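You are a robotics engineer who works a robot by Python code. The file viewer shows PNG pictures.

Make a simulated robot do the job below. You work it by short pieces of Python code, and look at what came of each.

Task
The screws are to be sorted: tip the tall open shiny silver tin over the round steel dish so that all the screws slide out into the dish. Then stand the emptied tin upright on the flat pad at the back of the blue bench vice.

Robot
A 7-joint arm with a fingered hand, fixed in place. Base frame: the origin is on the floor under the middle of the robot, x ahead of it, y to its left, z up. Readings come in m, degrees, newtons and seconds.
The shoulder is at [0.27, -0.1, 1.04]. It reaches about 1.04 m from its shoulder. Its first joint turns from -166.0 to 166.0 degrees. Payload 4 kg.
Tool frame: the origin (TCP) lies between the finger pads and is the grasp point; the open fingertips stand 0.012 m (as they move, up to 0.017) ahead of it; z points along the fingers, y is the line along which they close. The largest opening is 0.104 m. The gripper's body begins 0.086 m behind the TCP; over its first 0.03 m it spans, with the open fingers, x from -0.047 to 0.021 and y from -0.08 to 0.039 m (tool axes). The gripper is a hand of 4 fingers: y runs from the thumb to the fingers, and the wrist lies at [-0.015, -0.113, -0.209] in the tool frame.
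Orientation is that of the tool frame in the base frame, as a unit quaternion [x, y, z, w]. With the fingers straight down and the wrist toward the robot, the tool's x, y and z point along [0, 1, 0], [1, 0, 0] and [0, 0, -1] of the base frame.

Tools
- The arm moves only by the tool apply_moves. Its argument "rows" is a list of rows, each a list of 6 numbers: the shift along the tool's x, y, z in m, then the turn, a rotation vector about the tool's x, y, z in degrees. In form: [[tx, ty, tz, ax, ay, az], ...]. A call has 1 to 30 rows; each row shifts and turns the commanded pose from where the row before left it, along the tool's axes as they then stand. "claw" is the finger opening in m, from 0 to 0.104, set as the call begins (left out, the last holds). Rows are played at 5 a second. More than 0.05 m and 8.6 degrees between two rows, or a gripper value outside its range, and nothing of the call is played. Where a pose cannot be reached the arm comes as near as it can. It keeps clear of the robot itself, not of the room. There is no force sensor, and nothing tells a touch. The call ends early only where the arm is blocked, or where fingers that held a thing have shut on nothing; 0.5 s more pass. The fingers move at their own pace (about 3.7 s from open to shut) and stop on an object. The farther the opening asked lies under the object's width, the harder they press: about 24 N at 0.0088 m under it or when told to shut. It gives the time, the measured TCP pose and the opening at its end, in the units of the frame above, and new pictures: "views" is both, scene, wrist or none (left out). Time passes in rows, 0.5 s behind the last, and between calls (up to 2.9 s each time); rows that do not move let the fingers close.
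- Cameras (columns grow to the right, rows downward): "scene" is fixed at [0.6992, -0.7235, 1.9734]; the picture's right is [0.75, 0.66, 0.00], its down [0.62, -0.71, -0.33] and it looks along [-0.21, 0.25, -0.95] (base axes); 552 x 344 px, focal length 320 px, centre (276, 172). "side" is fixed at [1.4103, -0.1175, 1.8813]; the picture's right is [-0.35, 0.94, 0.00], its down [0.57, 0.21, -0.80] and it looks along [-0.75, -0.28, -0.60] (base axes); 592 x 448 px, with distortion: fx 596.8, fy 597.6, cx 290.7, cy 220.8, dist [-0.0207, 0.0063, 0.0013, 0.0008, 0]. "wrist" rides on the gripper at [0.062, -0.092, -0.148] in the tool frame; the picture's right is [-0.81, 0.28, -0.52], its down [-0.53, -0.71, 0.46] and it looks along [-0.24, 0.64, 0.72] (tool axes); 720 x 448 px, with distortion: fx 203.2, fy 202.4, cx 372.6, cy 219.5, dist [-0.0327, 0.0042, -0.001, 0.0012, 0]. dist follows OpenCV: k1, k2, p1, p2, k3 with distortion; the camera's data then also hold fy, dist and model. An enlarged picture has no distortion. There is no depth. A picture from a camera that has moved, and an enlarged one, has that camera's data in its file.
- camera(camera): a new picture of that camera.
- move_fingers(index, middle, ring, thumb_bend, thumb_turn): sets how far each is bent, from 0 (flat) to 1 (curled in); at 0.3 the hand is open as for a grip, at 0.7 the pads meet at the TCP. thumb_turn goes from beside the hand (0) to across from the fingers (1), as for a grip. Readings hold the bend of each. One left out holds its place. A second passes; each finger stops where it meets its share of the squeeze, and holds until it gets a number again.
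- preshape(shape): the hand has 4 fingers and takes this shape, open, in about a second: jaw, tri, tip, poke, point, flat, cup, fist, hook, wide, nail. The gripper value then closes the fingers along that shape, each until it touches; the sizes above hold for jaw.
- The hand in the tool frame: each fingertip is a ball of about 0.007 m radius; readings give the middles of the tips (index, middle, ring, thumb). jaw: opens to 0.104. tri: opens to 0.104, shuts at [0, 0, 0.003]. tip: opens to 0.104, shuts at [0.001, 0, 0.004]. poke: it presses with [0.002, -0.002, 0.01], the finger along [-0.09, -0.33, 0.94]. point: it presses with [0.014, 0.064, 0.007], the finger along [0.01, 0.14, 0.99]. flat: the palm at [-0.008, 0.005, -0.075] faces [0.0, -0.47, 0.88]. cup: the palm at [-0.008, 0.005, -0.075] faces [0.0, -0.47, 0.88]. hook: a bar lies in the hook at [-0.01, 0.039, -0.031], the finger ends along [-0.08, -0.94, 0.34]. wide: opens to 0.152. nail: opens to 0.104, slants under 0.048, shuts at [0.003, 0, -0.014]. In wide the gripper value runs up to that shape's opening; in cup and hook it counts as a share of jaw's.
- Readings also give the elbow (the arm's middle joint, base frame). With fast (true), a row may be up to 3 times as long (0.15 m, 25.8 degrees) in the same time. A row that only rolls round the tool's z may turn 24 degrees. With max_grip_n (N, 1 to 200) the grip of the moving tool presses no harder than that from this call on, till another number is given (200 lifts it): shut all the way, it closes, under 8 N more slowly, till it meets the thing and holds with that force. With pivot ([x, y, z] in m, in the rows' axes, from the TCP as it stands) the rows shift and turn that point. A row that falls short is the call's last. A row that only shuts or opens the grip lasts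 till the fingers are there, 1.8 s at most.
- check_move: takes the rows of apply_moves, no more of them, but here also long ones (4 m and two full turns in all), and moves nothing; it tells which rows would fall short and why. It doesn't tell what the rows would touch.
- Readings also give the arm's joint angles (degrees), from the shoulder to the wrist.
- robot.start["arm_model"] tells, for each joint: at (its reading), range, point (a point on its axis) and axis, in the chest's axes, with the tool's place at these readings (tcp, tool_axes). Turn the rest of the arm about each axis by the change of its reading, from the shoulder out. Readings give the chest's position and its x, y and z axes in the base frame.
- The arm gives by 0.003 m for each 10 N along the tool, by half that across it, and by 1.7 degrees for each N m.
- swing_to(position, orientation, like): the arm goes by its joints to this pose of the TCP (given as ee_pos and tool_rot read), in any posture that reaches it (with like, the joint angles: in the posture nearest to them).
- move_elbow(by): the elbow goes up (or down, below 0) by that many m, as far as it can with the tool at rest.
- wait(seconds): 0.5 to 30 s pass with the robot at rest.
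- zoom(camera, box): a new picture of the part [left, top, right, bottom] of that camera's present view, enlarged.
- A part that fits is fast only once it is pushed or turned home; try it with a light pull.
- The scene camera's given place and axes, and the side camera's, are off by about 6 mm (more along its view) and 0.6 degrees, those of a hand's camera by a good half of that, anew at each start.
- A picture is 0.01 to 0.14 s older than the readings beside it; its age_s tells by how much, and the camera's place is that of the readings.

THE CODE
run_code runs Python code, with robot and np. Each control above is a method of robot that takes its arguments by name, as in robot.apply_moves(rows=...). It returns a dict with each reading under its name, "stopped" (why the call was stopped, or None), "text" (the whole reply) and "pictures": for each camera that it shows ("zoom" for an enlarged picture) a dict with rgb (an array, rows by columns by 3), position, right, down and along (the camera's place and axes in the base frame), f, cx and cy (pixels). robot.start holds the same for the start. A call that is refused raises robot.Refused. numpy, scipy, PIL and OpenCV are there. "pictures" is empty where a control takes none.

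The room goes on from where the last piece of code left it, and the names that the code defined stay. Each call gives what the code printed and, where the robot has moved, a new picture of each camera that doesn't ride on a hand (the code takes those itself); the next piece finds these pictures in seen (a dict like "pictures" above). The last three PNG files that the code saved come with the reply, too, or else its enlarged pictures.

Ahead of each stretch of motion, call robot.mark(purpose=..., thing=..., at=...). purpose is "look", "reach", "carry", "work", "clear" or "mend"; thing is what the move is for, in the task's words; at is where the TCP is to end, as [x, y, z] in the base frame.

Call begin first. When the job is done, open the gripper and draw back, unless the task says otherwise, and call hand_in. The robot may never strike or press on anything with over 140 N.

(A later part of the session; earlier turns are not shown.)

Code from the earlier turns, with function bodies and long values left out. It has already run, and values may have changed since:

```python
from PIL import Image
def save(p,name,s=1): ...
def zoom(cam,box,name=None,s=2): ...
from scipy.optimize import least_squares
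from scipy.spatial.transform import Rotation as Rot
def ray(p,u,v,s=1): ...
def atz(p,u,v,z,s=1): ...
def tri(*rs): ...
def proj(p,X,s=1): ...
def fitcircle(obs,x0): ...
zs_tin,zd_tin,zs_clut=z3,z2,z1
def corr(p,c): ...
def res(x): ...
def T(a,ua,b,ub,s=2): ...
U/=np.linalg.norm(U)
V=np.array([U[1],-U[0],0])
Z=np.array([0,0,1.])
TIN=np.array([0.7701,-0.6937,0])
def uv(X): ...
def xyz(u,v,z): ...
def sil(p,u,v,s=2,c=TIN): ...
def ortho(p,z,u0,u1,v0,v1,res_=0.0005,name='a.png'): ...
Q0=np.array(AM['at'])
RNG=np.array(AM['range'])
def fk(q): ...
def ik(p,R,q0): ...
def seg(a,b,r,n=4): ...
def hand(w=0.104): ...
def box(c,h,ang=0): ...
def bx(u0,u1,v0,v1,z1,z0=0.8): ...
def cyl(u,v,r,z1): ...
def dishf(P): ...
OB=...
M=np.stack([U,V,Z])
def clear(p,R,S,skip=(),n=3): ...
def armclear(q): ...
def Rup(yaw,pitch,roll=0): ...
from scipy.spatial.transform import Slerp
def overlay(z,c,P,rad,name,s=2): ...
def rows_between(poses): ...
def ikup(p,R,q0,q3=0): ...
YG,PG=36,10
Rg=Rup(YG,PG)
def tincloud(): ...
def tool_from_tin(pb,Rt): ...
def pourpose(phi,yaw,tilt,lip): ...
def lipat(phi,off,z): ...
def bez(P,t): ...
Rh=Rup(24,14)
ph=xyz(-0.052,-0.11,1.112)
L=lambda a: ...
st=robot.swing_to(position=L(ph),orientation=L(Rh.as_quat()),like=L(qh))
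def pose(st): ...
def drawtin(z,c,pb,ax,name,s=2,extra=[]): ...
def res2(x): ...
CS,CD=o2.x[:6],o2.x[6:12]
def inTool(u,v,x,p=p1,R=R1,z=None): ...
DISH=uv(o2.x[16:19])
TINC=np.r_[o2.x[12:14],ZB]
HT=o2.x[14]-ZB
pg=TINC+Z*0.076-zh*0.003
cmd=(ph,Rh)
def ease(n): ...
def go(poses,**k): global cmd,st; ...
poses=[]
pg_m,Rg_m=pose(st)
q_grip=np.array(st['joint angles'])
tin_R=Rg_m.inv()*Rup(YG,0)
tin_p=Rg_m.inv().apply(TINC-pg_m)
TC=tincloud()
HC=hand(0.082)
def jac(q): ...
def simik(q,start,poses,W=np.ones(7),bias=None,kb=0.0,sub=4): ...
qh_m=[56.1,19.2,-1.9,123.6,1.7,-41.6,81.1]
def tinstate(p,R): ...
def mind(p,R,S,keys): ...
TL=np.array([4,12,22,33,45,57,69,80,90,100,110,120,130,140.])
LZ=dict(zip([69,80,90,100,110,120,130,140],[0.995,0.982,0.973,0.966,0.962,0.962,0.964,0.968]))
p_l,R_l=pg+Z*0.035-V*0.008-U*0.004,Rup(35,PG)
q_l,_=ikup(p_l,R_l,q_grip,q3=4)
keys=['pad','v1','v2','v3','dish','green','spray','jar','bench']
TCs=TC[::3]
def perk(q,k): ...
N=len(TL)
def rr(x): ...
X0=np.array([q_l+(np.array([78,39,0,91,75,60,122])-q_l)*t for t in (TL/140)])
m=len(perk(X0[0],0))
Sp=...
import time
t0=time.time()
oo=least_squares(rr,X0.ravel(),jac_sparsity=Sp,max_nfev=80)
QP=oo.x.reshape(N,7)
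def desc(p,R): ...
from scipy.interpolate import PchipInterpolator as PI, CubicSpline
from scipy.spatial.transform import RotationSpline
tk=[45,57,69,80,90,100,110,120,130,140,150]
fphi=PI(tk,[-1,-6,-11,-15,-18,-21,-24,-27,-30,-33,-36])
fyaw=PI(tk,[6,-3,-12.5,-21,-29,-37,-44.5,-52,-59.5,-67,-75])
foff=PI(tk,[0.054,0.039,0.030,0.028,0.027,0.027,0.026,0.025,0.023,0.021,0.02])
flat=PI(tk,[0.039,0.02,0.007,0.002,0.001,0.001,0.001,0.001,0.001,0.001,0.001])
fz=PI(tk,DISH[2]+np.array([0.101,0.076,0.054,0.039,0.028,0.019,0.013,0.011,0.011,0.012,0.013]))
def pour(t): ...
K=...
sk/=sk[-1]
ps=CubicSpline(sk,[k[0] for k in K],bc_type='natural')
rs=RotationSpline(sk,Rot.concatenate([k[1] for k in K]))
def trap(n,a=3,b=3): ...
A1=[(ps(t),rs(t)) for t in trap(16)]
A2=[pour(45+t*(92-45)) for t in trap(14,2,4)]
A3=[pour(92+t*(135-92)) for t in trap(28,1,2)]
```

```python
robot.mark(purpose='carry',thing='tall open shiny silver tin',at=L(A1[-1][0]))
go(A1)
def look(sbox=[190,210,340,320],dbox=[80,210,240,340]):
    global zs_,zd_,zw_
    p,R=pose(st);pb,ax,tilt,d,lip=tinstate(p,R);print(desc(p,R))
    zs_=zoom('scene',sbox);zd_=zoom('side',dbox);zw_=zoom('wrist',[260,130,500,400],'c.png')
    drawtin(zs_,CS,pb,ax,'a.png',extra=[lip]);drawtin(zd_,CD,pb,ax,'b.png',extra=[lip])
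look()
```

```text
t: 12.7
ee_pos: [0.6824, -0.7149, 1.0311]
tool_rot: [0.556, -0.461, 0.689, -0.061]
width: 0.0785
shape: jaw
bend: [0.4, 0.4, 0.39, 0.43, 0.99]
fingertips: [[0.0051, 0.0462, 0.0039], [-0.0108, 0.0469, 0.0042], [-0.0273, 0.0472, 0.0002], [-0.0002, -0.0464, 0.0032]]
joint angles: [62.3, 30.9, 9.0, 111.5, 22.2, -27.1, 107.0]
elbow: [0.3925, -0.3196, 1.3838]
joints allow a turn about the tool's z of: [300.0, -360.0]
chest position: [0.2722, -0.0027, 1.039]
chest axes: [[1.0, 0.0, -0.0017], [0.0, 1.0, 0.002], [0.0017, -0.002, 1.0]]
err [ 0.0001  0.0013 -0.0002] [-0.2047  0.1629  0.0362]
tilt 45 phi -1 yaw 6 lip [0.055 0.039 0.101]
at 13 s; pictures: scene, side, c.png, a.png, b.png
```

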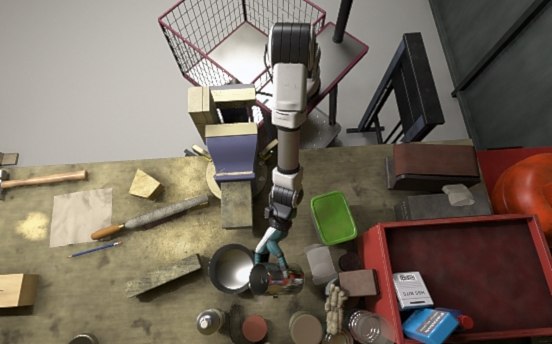

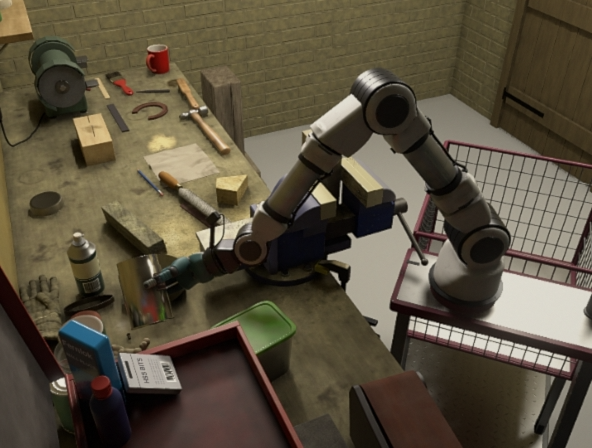

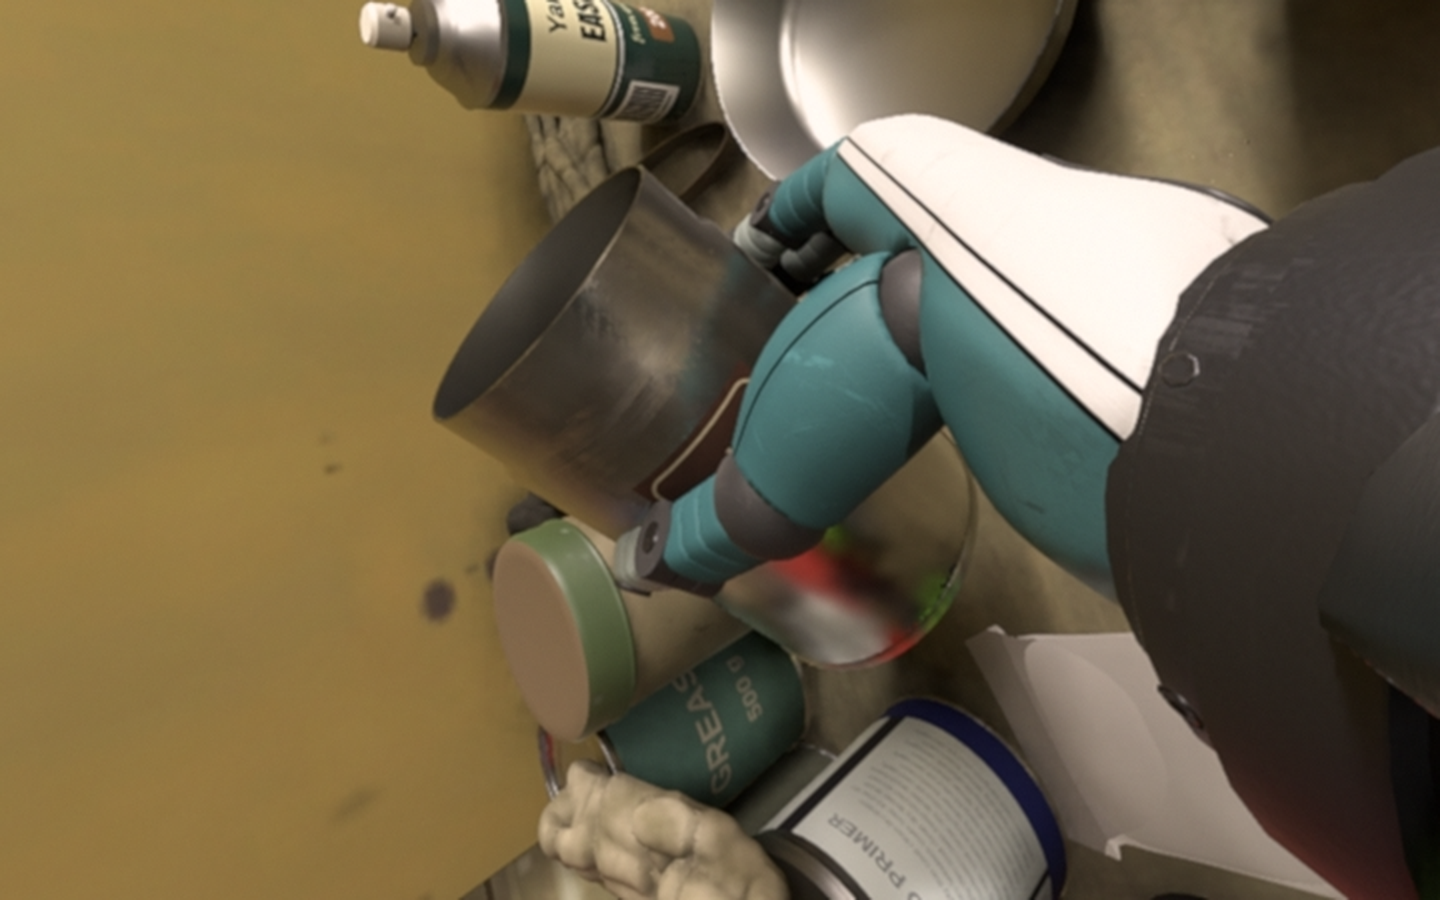

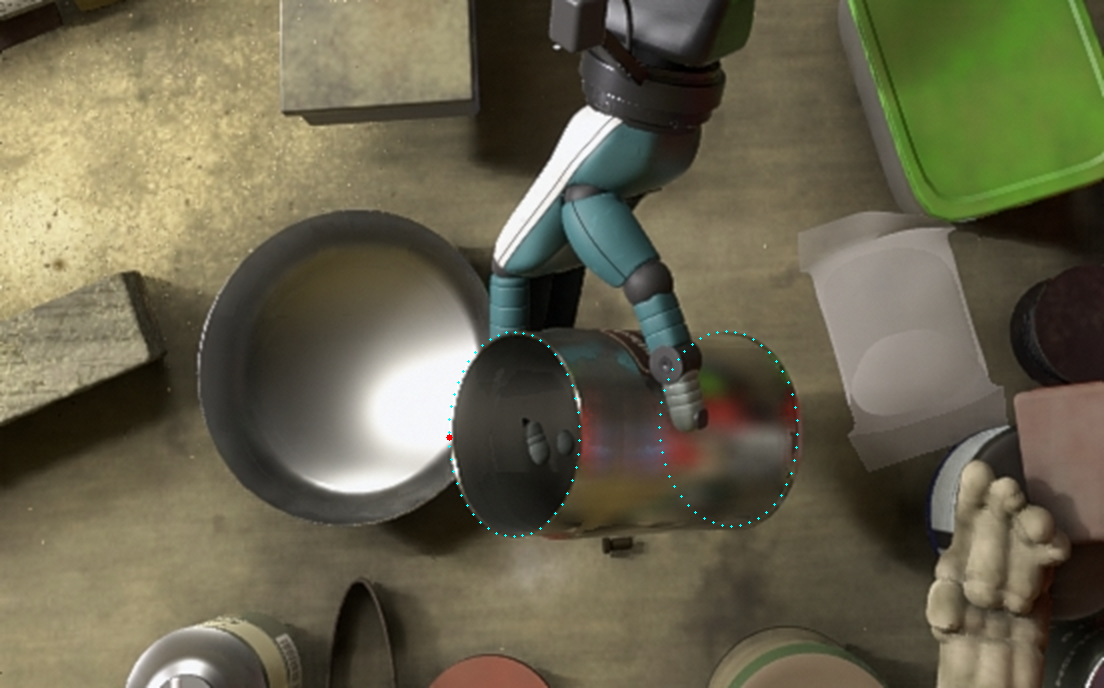

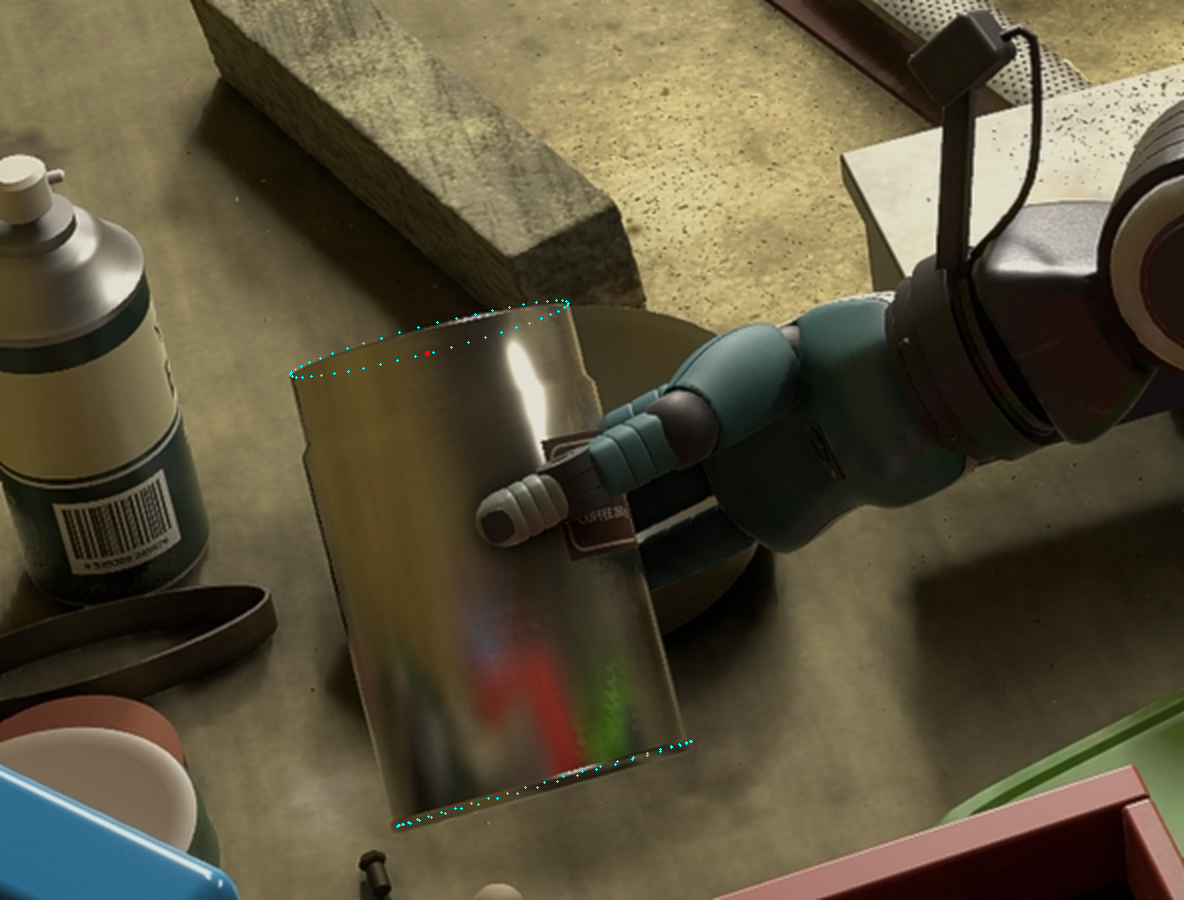

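```python
v=np.array([1.3,3,4.3,4.5,4.5,4.5,4.5,4.2,4,3.6,3.2,2.8,2.4,2.1,1.9,1.7,1.6,1.5,1.4,1.0]);ts=45+np.cumsum(v)/v.sum()*(102-45)
A2=[pour(t) for t in ts]
print(robot.check_move(rows=rows_between([cmd]+A2))['text'])
robot.mark(purpose='work',thing='tip the tin over the round steel dish so that the screws slide out',at=L(pour(135)[0]))
go(A2);look()
```

```text
every row is in reach
fingertips at the last pose, as now bent (base frame): [[0.637, -0.735, 0.97], [0.651, -0.726, 0.973], [0.663, -0.714, 0.978], [0.635, -0.763, 1.057]]
t: 17.4
ee_pos: [0.636, -0.7443, 1.0165]
tool_rot: [-0.147, 0.776, -0.55, 0.27]
width: 0.0782
shape: jaw
bend: [0.4, 0.4, 0.39, 0.43, 0.99]
fingertips: [[0.0051, 0.0462, 0.0039], [-0.0108, 0.0469, 0.0042], [-0.0273, 0.0472, 0.0002], [0.0014, -0.0458, 0.0029]]
joint angles: [60.1, 30.7, -5.6, 98.1, 56.3, 22.7, 130.7]
elbow: [0.3938, -0.3188, 1.3836]
joints allow a turn about the tool's z of: [240.0, -310.0]
chest position: [0.2721, -0.0029, 1.039]
chest axes: [[1.0, 0.0, -0.0015], [0.0, 1.0, 0.0022], [0.0015, -0.0022, 1.0]]
err [-0.0007  0.0008  0.0011] [-0.0622  0.1502  0.112 ]
tilt 102 phi -22 yaw -39 lip [0.025 0.01  0.019]
at 18 s; pictures: scene, side, c.png, a.png, b.png
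```

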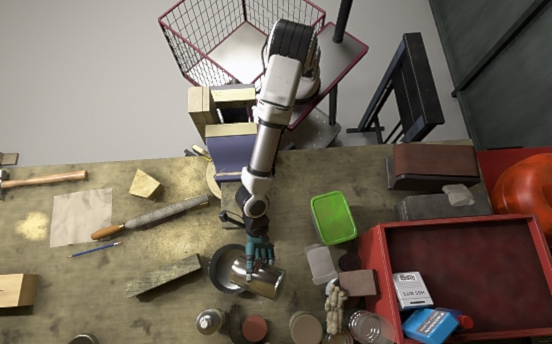

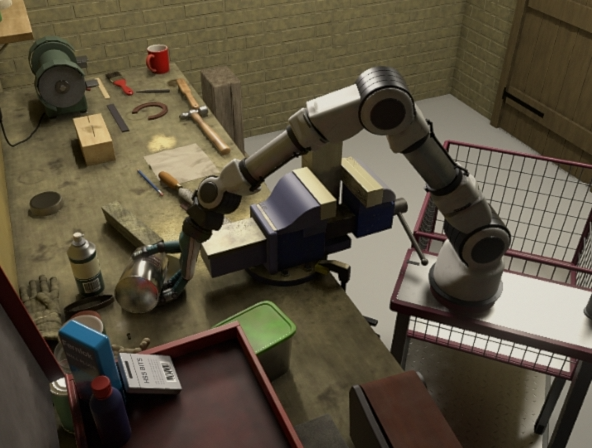

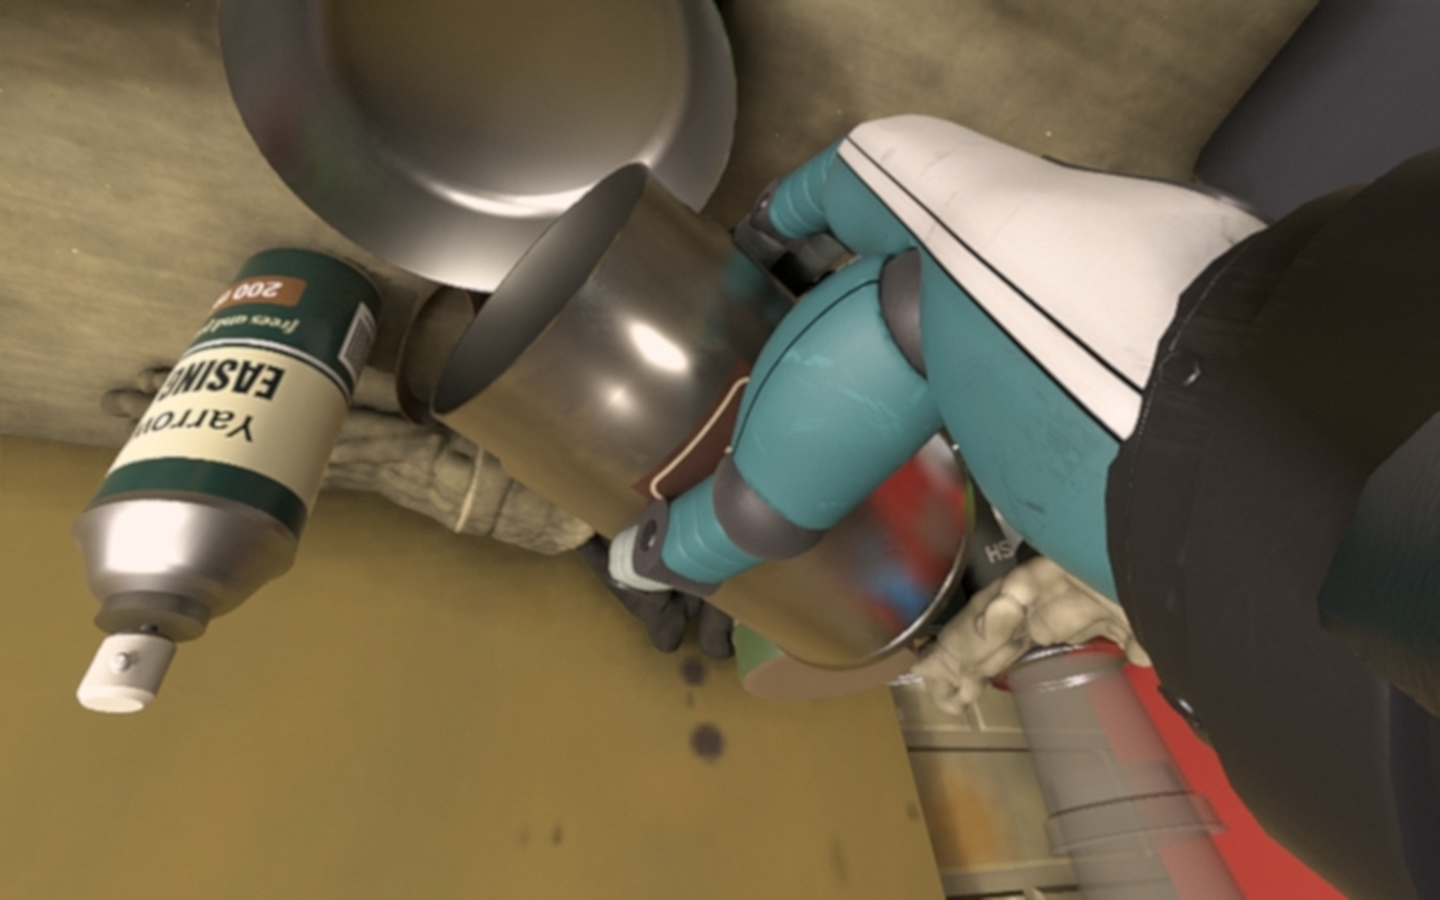

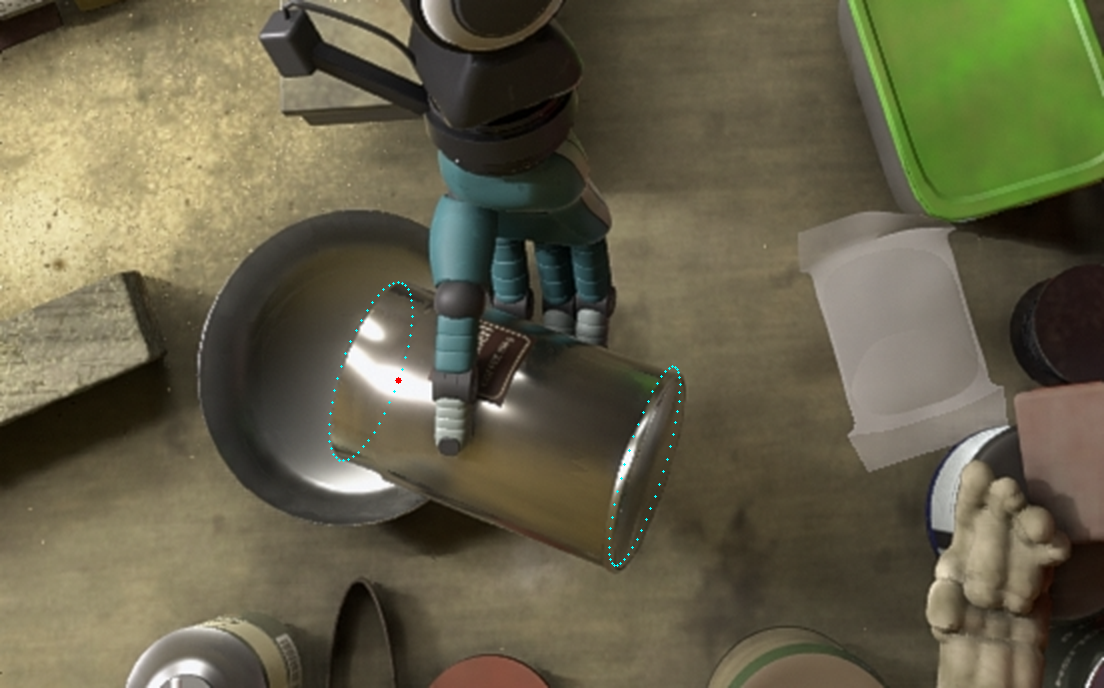

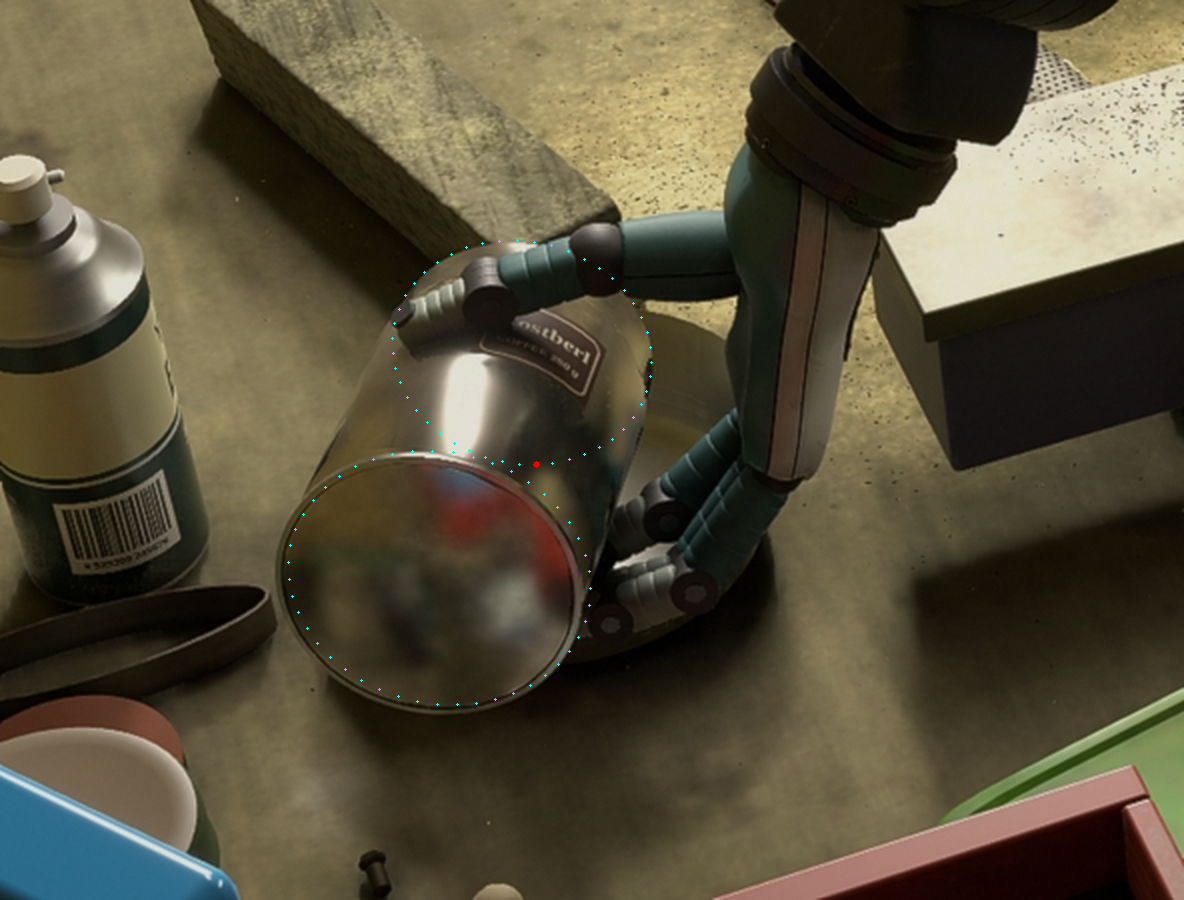

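```python
fz=PI(tk,DISH[2]+np.array([0.101,0.076,0.054,0.039,0.028,0.019,0.010,0.006,0.007,0.010,0.013]))
A3=[pour(102+t*(135-102)) for t in trap(28,1,2)]
for P_ in A3[::3]: print(desc(*P_),clear(*P_,HC,n=2),clear(*P_,TC,skip=['bag','bench'],n=1))
go(A3);look()
zw2=zoom('wrist',[240,20,480,290],'c.png')
```

```text
tilt 103 phi -22 yaw -39 lip [0.025 0.011 0.017] [('dish', 0.016), ('pad', 0.025)] [('dish', 0.024)]
tilt 106 phi -23 yaw -42 lip [0.024 0.011 0.013] [('dish', 0.016), ('pad', 0.024)] [('dish', 0.023)]
tilt 110 phi -24 yaw -45 lip [0.024 0.012 0.01 ] [('dish', 0.017), ('pad', 0.023)] [('dish', 0.024)]
tilt 114 phi -25 yaw -47 lip [0.023 0.012 0.008] [('dish', 0.019), ('pad', 0.023)] [('dish', 0.025)]
tilt 118 phi -26 yaw -50 lip [0.023 0.012 0.006] [('dish', 0.021), ('pad', 0.023)] [('dish', 0.026)]
tilt 121 phi -27 yaw -53 lip [0.022 0.012 0.006] [('pad', 0.023), ('dish', 0.024)] [('dish', 0.029)]
tilt 125 phi -29 yaw -56 lip [0.021 0.012 0.006] [('pad', 0.022), ('dish', 0.028)] [('dish', 0.032)]
tilt 129 phi -30 yaw -59 lip [0.02  0.012 0.007] [('pad', 0.021), ('dish', 0.032)] [('dish', 0.035)]
tilt 133 phi -31 yaw -61 lip [0.019 0.012 0.008] [('pad', 0.019), ('dish', 0.036)] [('dish', 0.038)]
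tilt 135 phi -32 yaw -63 lip [0.019 0.012 0.008] [('pad', 0.018), ('dish', 0.039)] [('dish', 0.04)]
t: 26.6
ee_pos: [0.5992, -0.7674, 1.0258]
tool_rot: [0.056, 0.786, -0.414, 0.456]
width: 0.0774
shape: jaw
bend: [0.4, 0.4, 0.4, 0.43, 0.98]
fingertips: [[0.0051, 0.0462, 0.0039], [-0.0108, 0.0469, 0.0042], [-0.0273, 0.0472, 0.0002], [0.0014, -0.0458, 0.0029]]
joint angles: [78.8, 36.4, 3.7, 91.7, 72.3, 49.8, 132.3]
elbow: [0.328, -0.3723, 1.36]
joints allow a turn about the tool's z of: [190.0, -330.0]
chest position: [0.2718, -0.0038, 1.0397]
chest axes: [[1.0, 0.0, -0.0014], [0.0, 1.0, 0.0024], [0.0014, -0.0024, 1.0]]
err [-0.0005  0.0003  0.0005] [ 0.0828 -0.0435  0.022 ]
tilt 135 phi -31 yaw -63 lip [0.019 0.012 0.009]
at 27 s; pictures: scene, side, a.png, b.png, c.png
```

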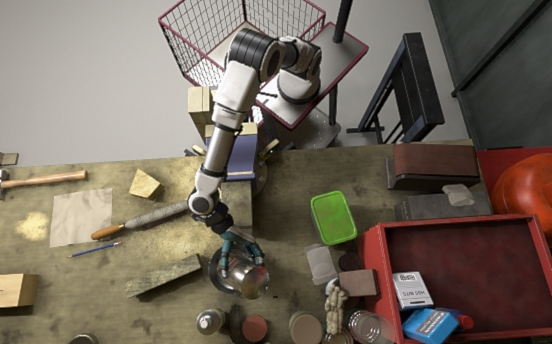

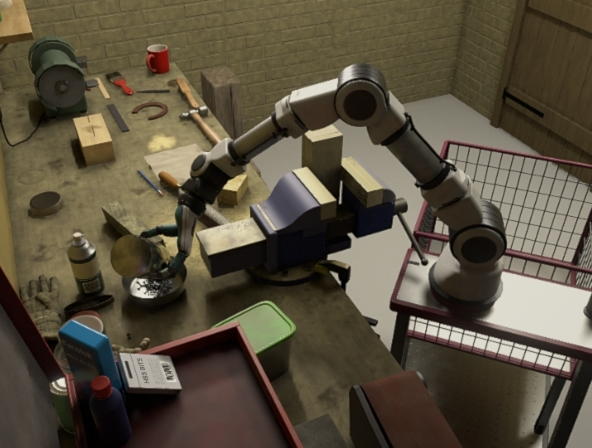

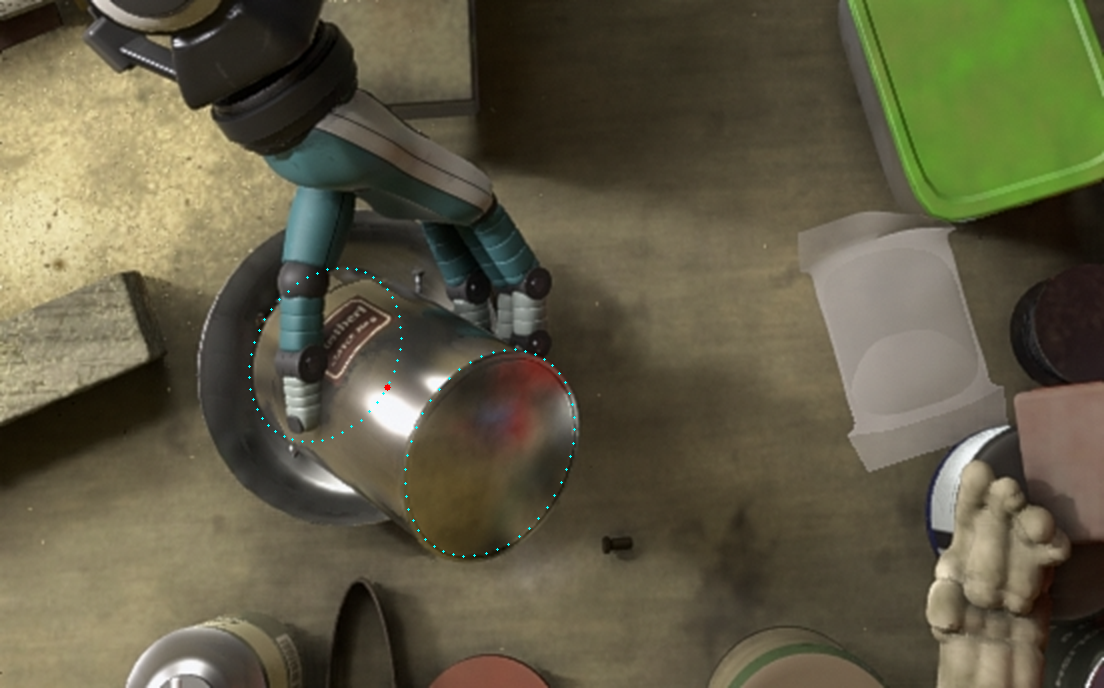

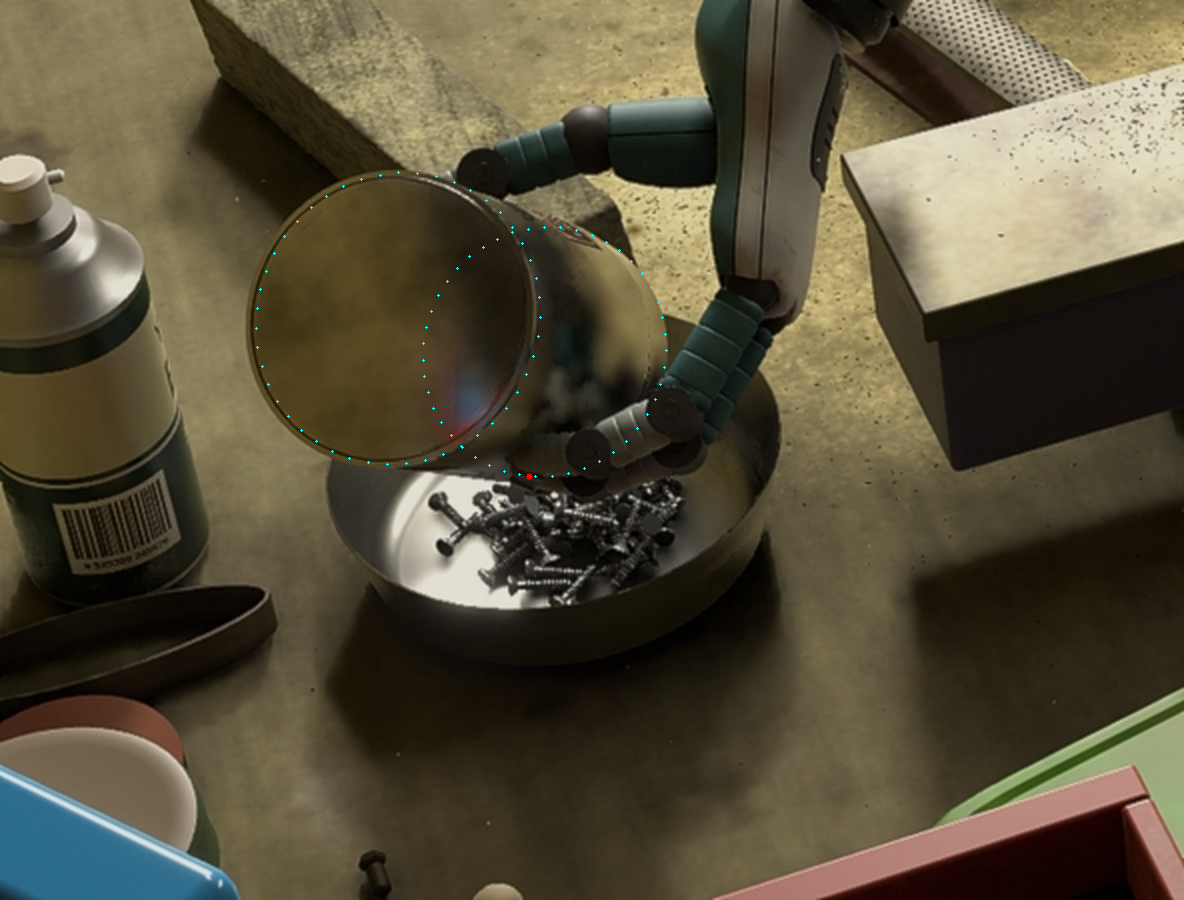

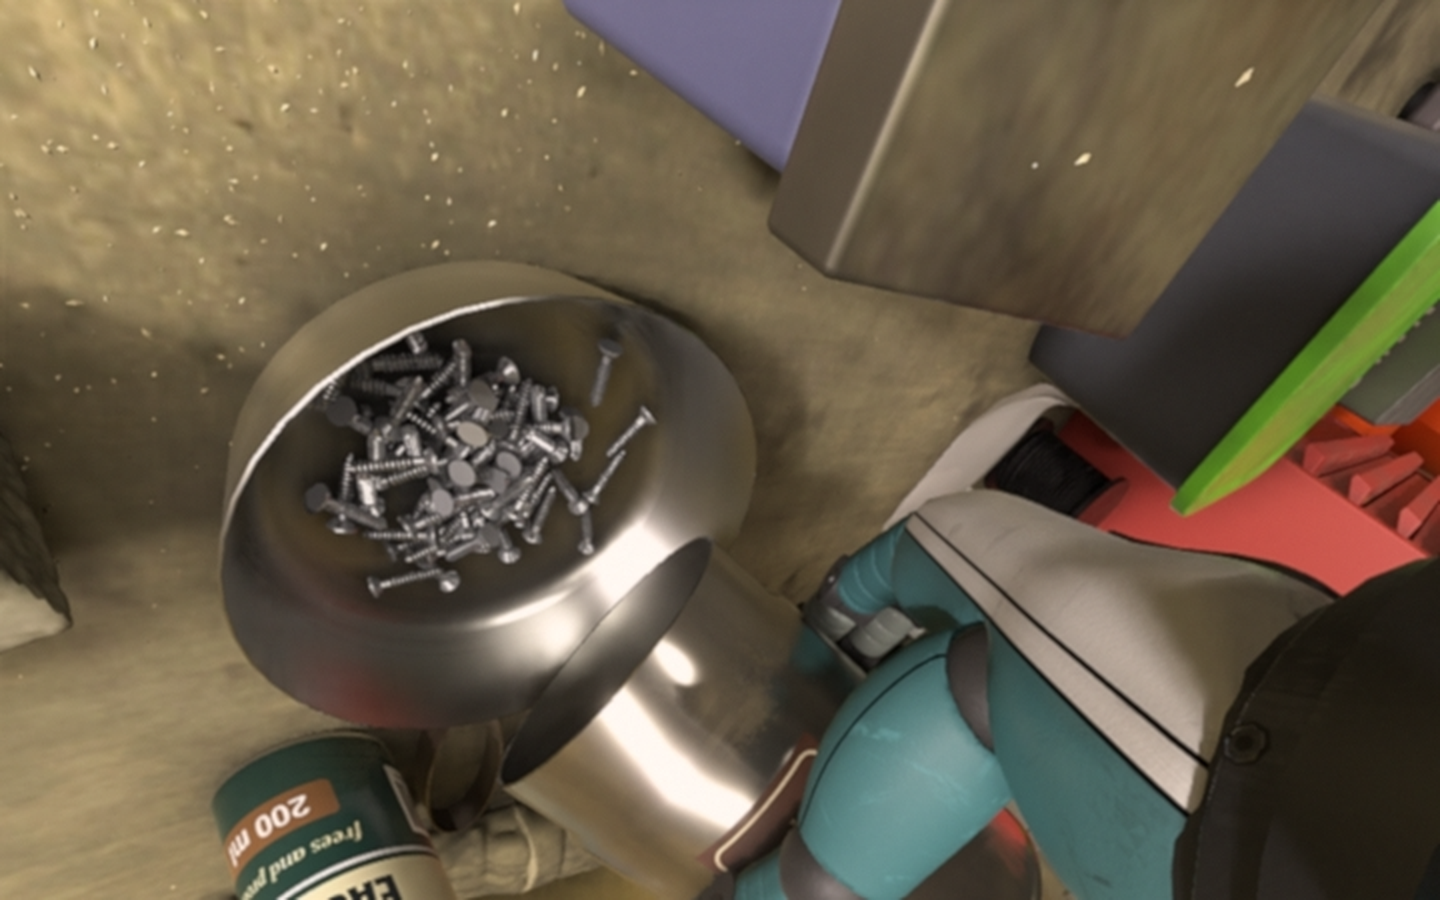

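```python
z=zoom('wrist',[290,165,380,265]);p,R=pose(st);pb,ax,tilt,d,lip=tinstate(p,R)
im=np.clip((z['rgb']/255.)**0.6*255,0,255).astype(np.uint8);Image.fromarray(im).resize((1440,900),Image.LANCZOS).save('a.png')
zoom('side',[120,265,190,312],'b.png')
qn=np.array(st['joint angles'])
def pour2(t,e=(152,-46,-92,0.024,0.016)):
    s=np.array([135,float(fphi(135)),float(fyaw(135)),float(foff(135)),float(fz(135))-DISH[2]]);a=s+(np.array(e)-s)*t
    return pourpose(a[1],a[2],a[0],lipat(a[1],a[3],DISH[2]+a[4])+V*0.001)
A4=[pour2(t) for t in trap(9,1,2)]
Qs=simik(qn,cmd,A4,sub=2)
for P_,q in zip(A4,Qs): print(np.round(q),desc(*P_),clear(*P_,HC,n=2),clear(*P_,TC,skip=['bag','bench'],n=1),armclear(q))
```

```text
[ 79.  37.   4.  91.  72.  51. 133.] tilt 136 phi -32 yaw -65 lip [0.019 0.013 0.009] [('pad', 0.019), ('dish', 0.04)] [('dish', 0.041)] [('v3', 0.05)]
[ 80.  37.   4.  91.  74.  52. 134.] tilt 138 phi -34 yaw -69 lip [0.018 0.014 0.01 ] [('pad', 0.019), ('dish', 0.044)] [('dish', 0.043)] [('v3', 0.048)]
[ 81.  38.   5.  91.  75.  54. 135.] tilt 141 phi -36 yaw -73 lip [0.018 0.014 0.011] [('pad', 0.019), ('dish', 0.047)] [('dish', 0.044)] [('v3', 0.045)]
[ 82.  38.   5.  90.  76.  55. 135.] tilt 143 phi -38 yaw -77 lip [0.018 0.015 0.012] [('pad', 0.019), ('dish', 0.05)] [('dish', 0.044)] [('v3', 0.043)]
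[ 83.  39.   6.  90.  77.  57. 135.] tilt 145 phi -40 yaw -81 lip [0.018 0.016 0.013] [('pad', 0.018), ('dish', 0.053)] [('dish', 0.045)] [('v3', 0.04)]
[ 84.  39.   7.  90.  79.  58. 135.] tilt 148 phi -42 yaw -85 lip [0.017 0.017 0.014] [('pad', 0.017), ('dish', 0.056)] [('dish', 0.045)] [('v3', 0.038)]
[ 85.  40.   7.  91.  80.  59. 135.] tilt 150 phi -44 yaw -88 lip [0.017 0.018 0.015] [('pad', 0.015), ('v1', 0.053)] [('dish', 0.045)] [('v3', 0.035)]
[ 86.  40.   8.  91.  81.  60. 134.] tilt 151 phi -45 yaw -91 lip [0.017 0.018 0.016] [('pad', 0.014), ('v1', 0.051)] [('dish', 0.045)] [('v3', 0.033)]
[ 86.  40.   8.  91.  82.  61. 134.] tilt 152 phi -46 yaw -92 lip [0.017 0.018 0.016] [('pad', 0.014), ('v1', 0.05)] [('dish', 0.045)] [('v3', 0.032)]
at 27 s; pictures: a.png, b.png
```

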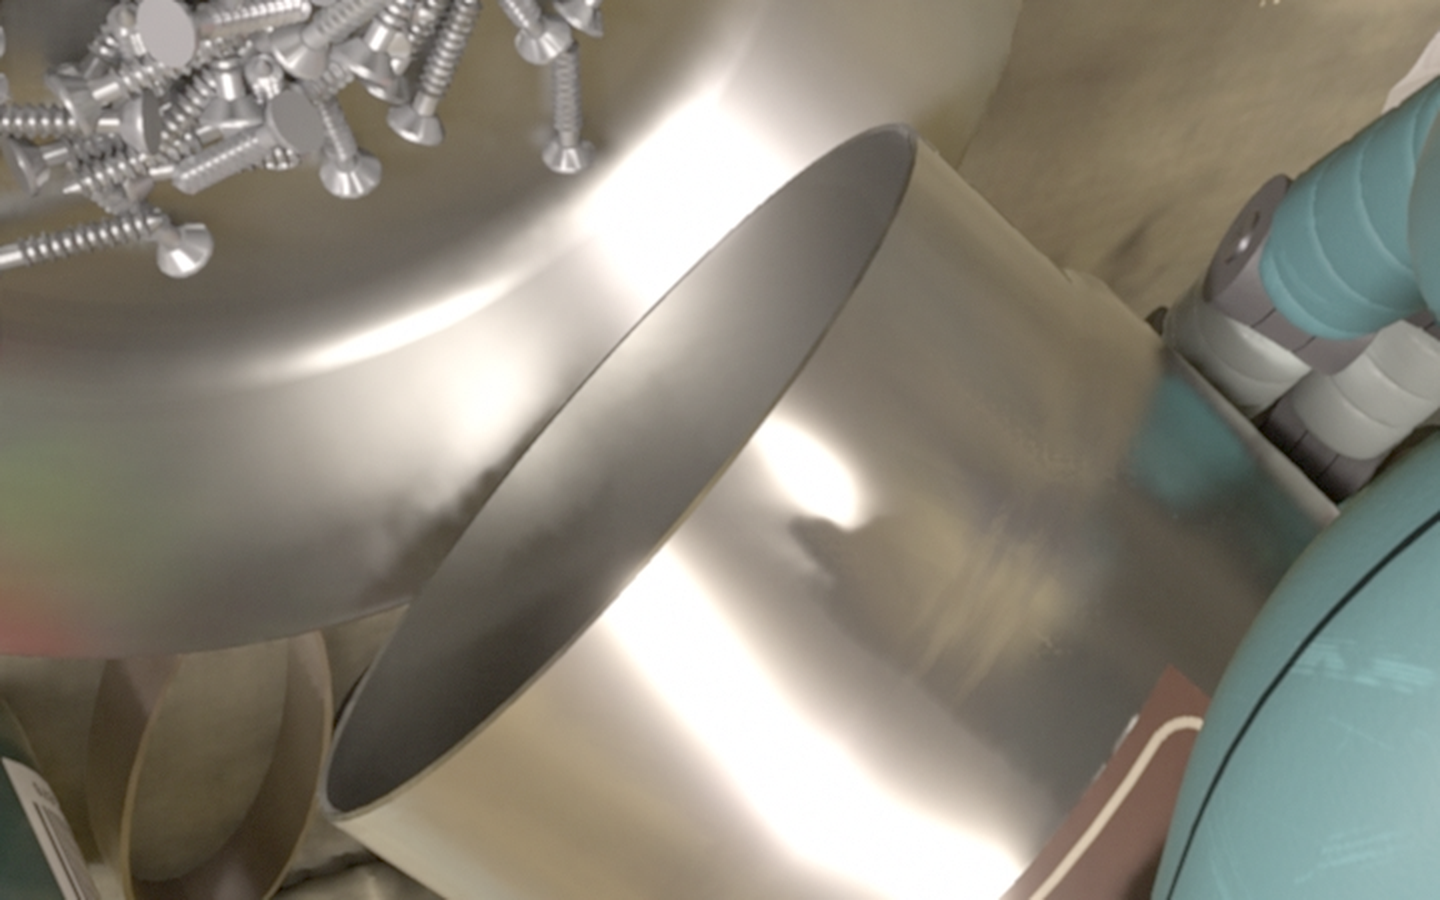

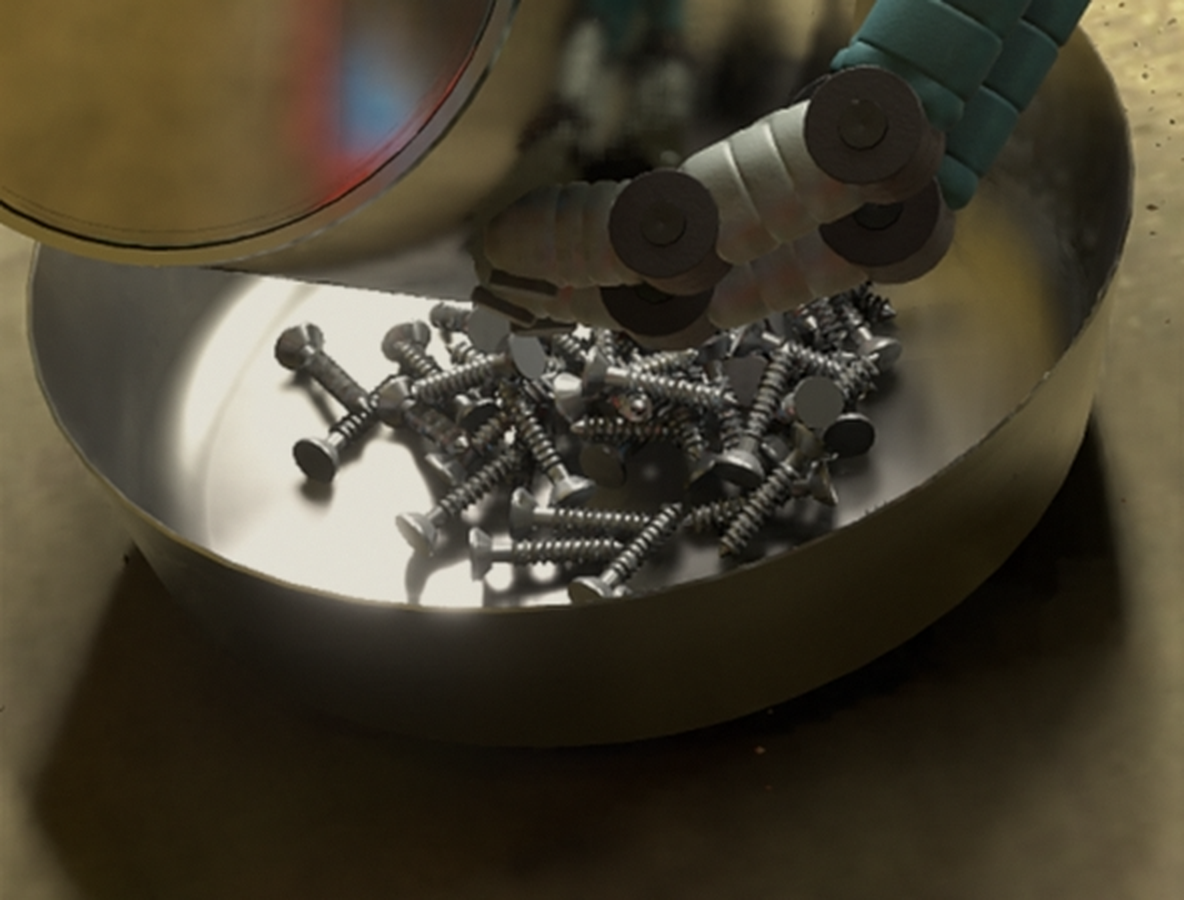

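```python
A4=[pour2(t,(151,-48,-97,0.024,0.02)) for t in trap(8,1,2)]
Qs=simik(qn,cmd,A4,sub=2)
for P_,q in list(zip(A4,Qs))[-2:]: print(np.round(q),desc(*P_),clear(*P_,HC,n=2),armclear(q))
assert clear(*A4[-1],HC)[0][1]>0.016
robot.mark(purpose='work',thing='tip the tin over the round steel dish so that all the screws slide out',at=L(A4[-1][0]))
go(A4);look()
zw3=zoom('wrist',[240,20,480,290],'c.png')
```

```text
[ 85.  40.   7.  89.  79.  61. 138.] tilt 150 phi -47 yaw -96 lip [0.016 0.019 0.02 ] [('pad', 0.021), ('v1', 0.061)] [('v3', 0.034)]
[ 85.  40.   7.  89.  80.  61. 138.] tilt 151 phi -48 yaw -97 lip [0.016 0.019 0.02 ] [('pad', 0.02), ('v1', 0.06)] [('v3', 0.034)]
t: 28.5
ee_pos: [0.5819, -0.7757, 1.0369]
tool_rot: [0.172, 0.757, -0.33, 0.537]
width: 0.0778
shape: jaw
bend: [0.4, 0.4, 0.4, 0.43, 0.98]
fingertips: [[0.0051, 0.0462, 0.0039], [-0.0114, 0.0458, 0.0042], [-0.0273, 0.0472, 0.0002], [0.0014, -0.0458, 0.0029]]
joint angles: [85.3, 40.0, 6.9, 89.4, 79.9, 61.5, 137.8]
elbow: [0.2968, -0.4021, 1.3392]
joints allow a turn about the tool's z of: [160.0, -360.0]
chest position: [0.2717, -0.0039, 1.0397]
chest axes: [[1.0, 0.0, -0.0014], [0.0, 1.0, 0.0025], [0.0014, -0.0025, 1.0]]
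err [-0.0003  0.0012 -0.001 ] [-0.0145 -0.078   0.0626]
tilt 151 phi -48 yaw -97 lip [0.017 0.018 0.019]
at 29 s; pictures: scene, side, a.png, b.png, c.png
```

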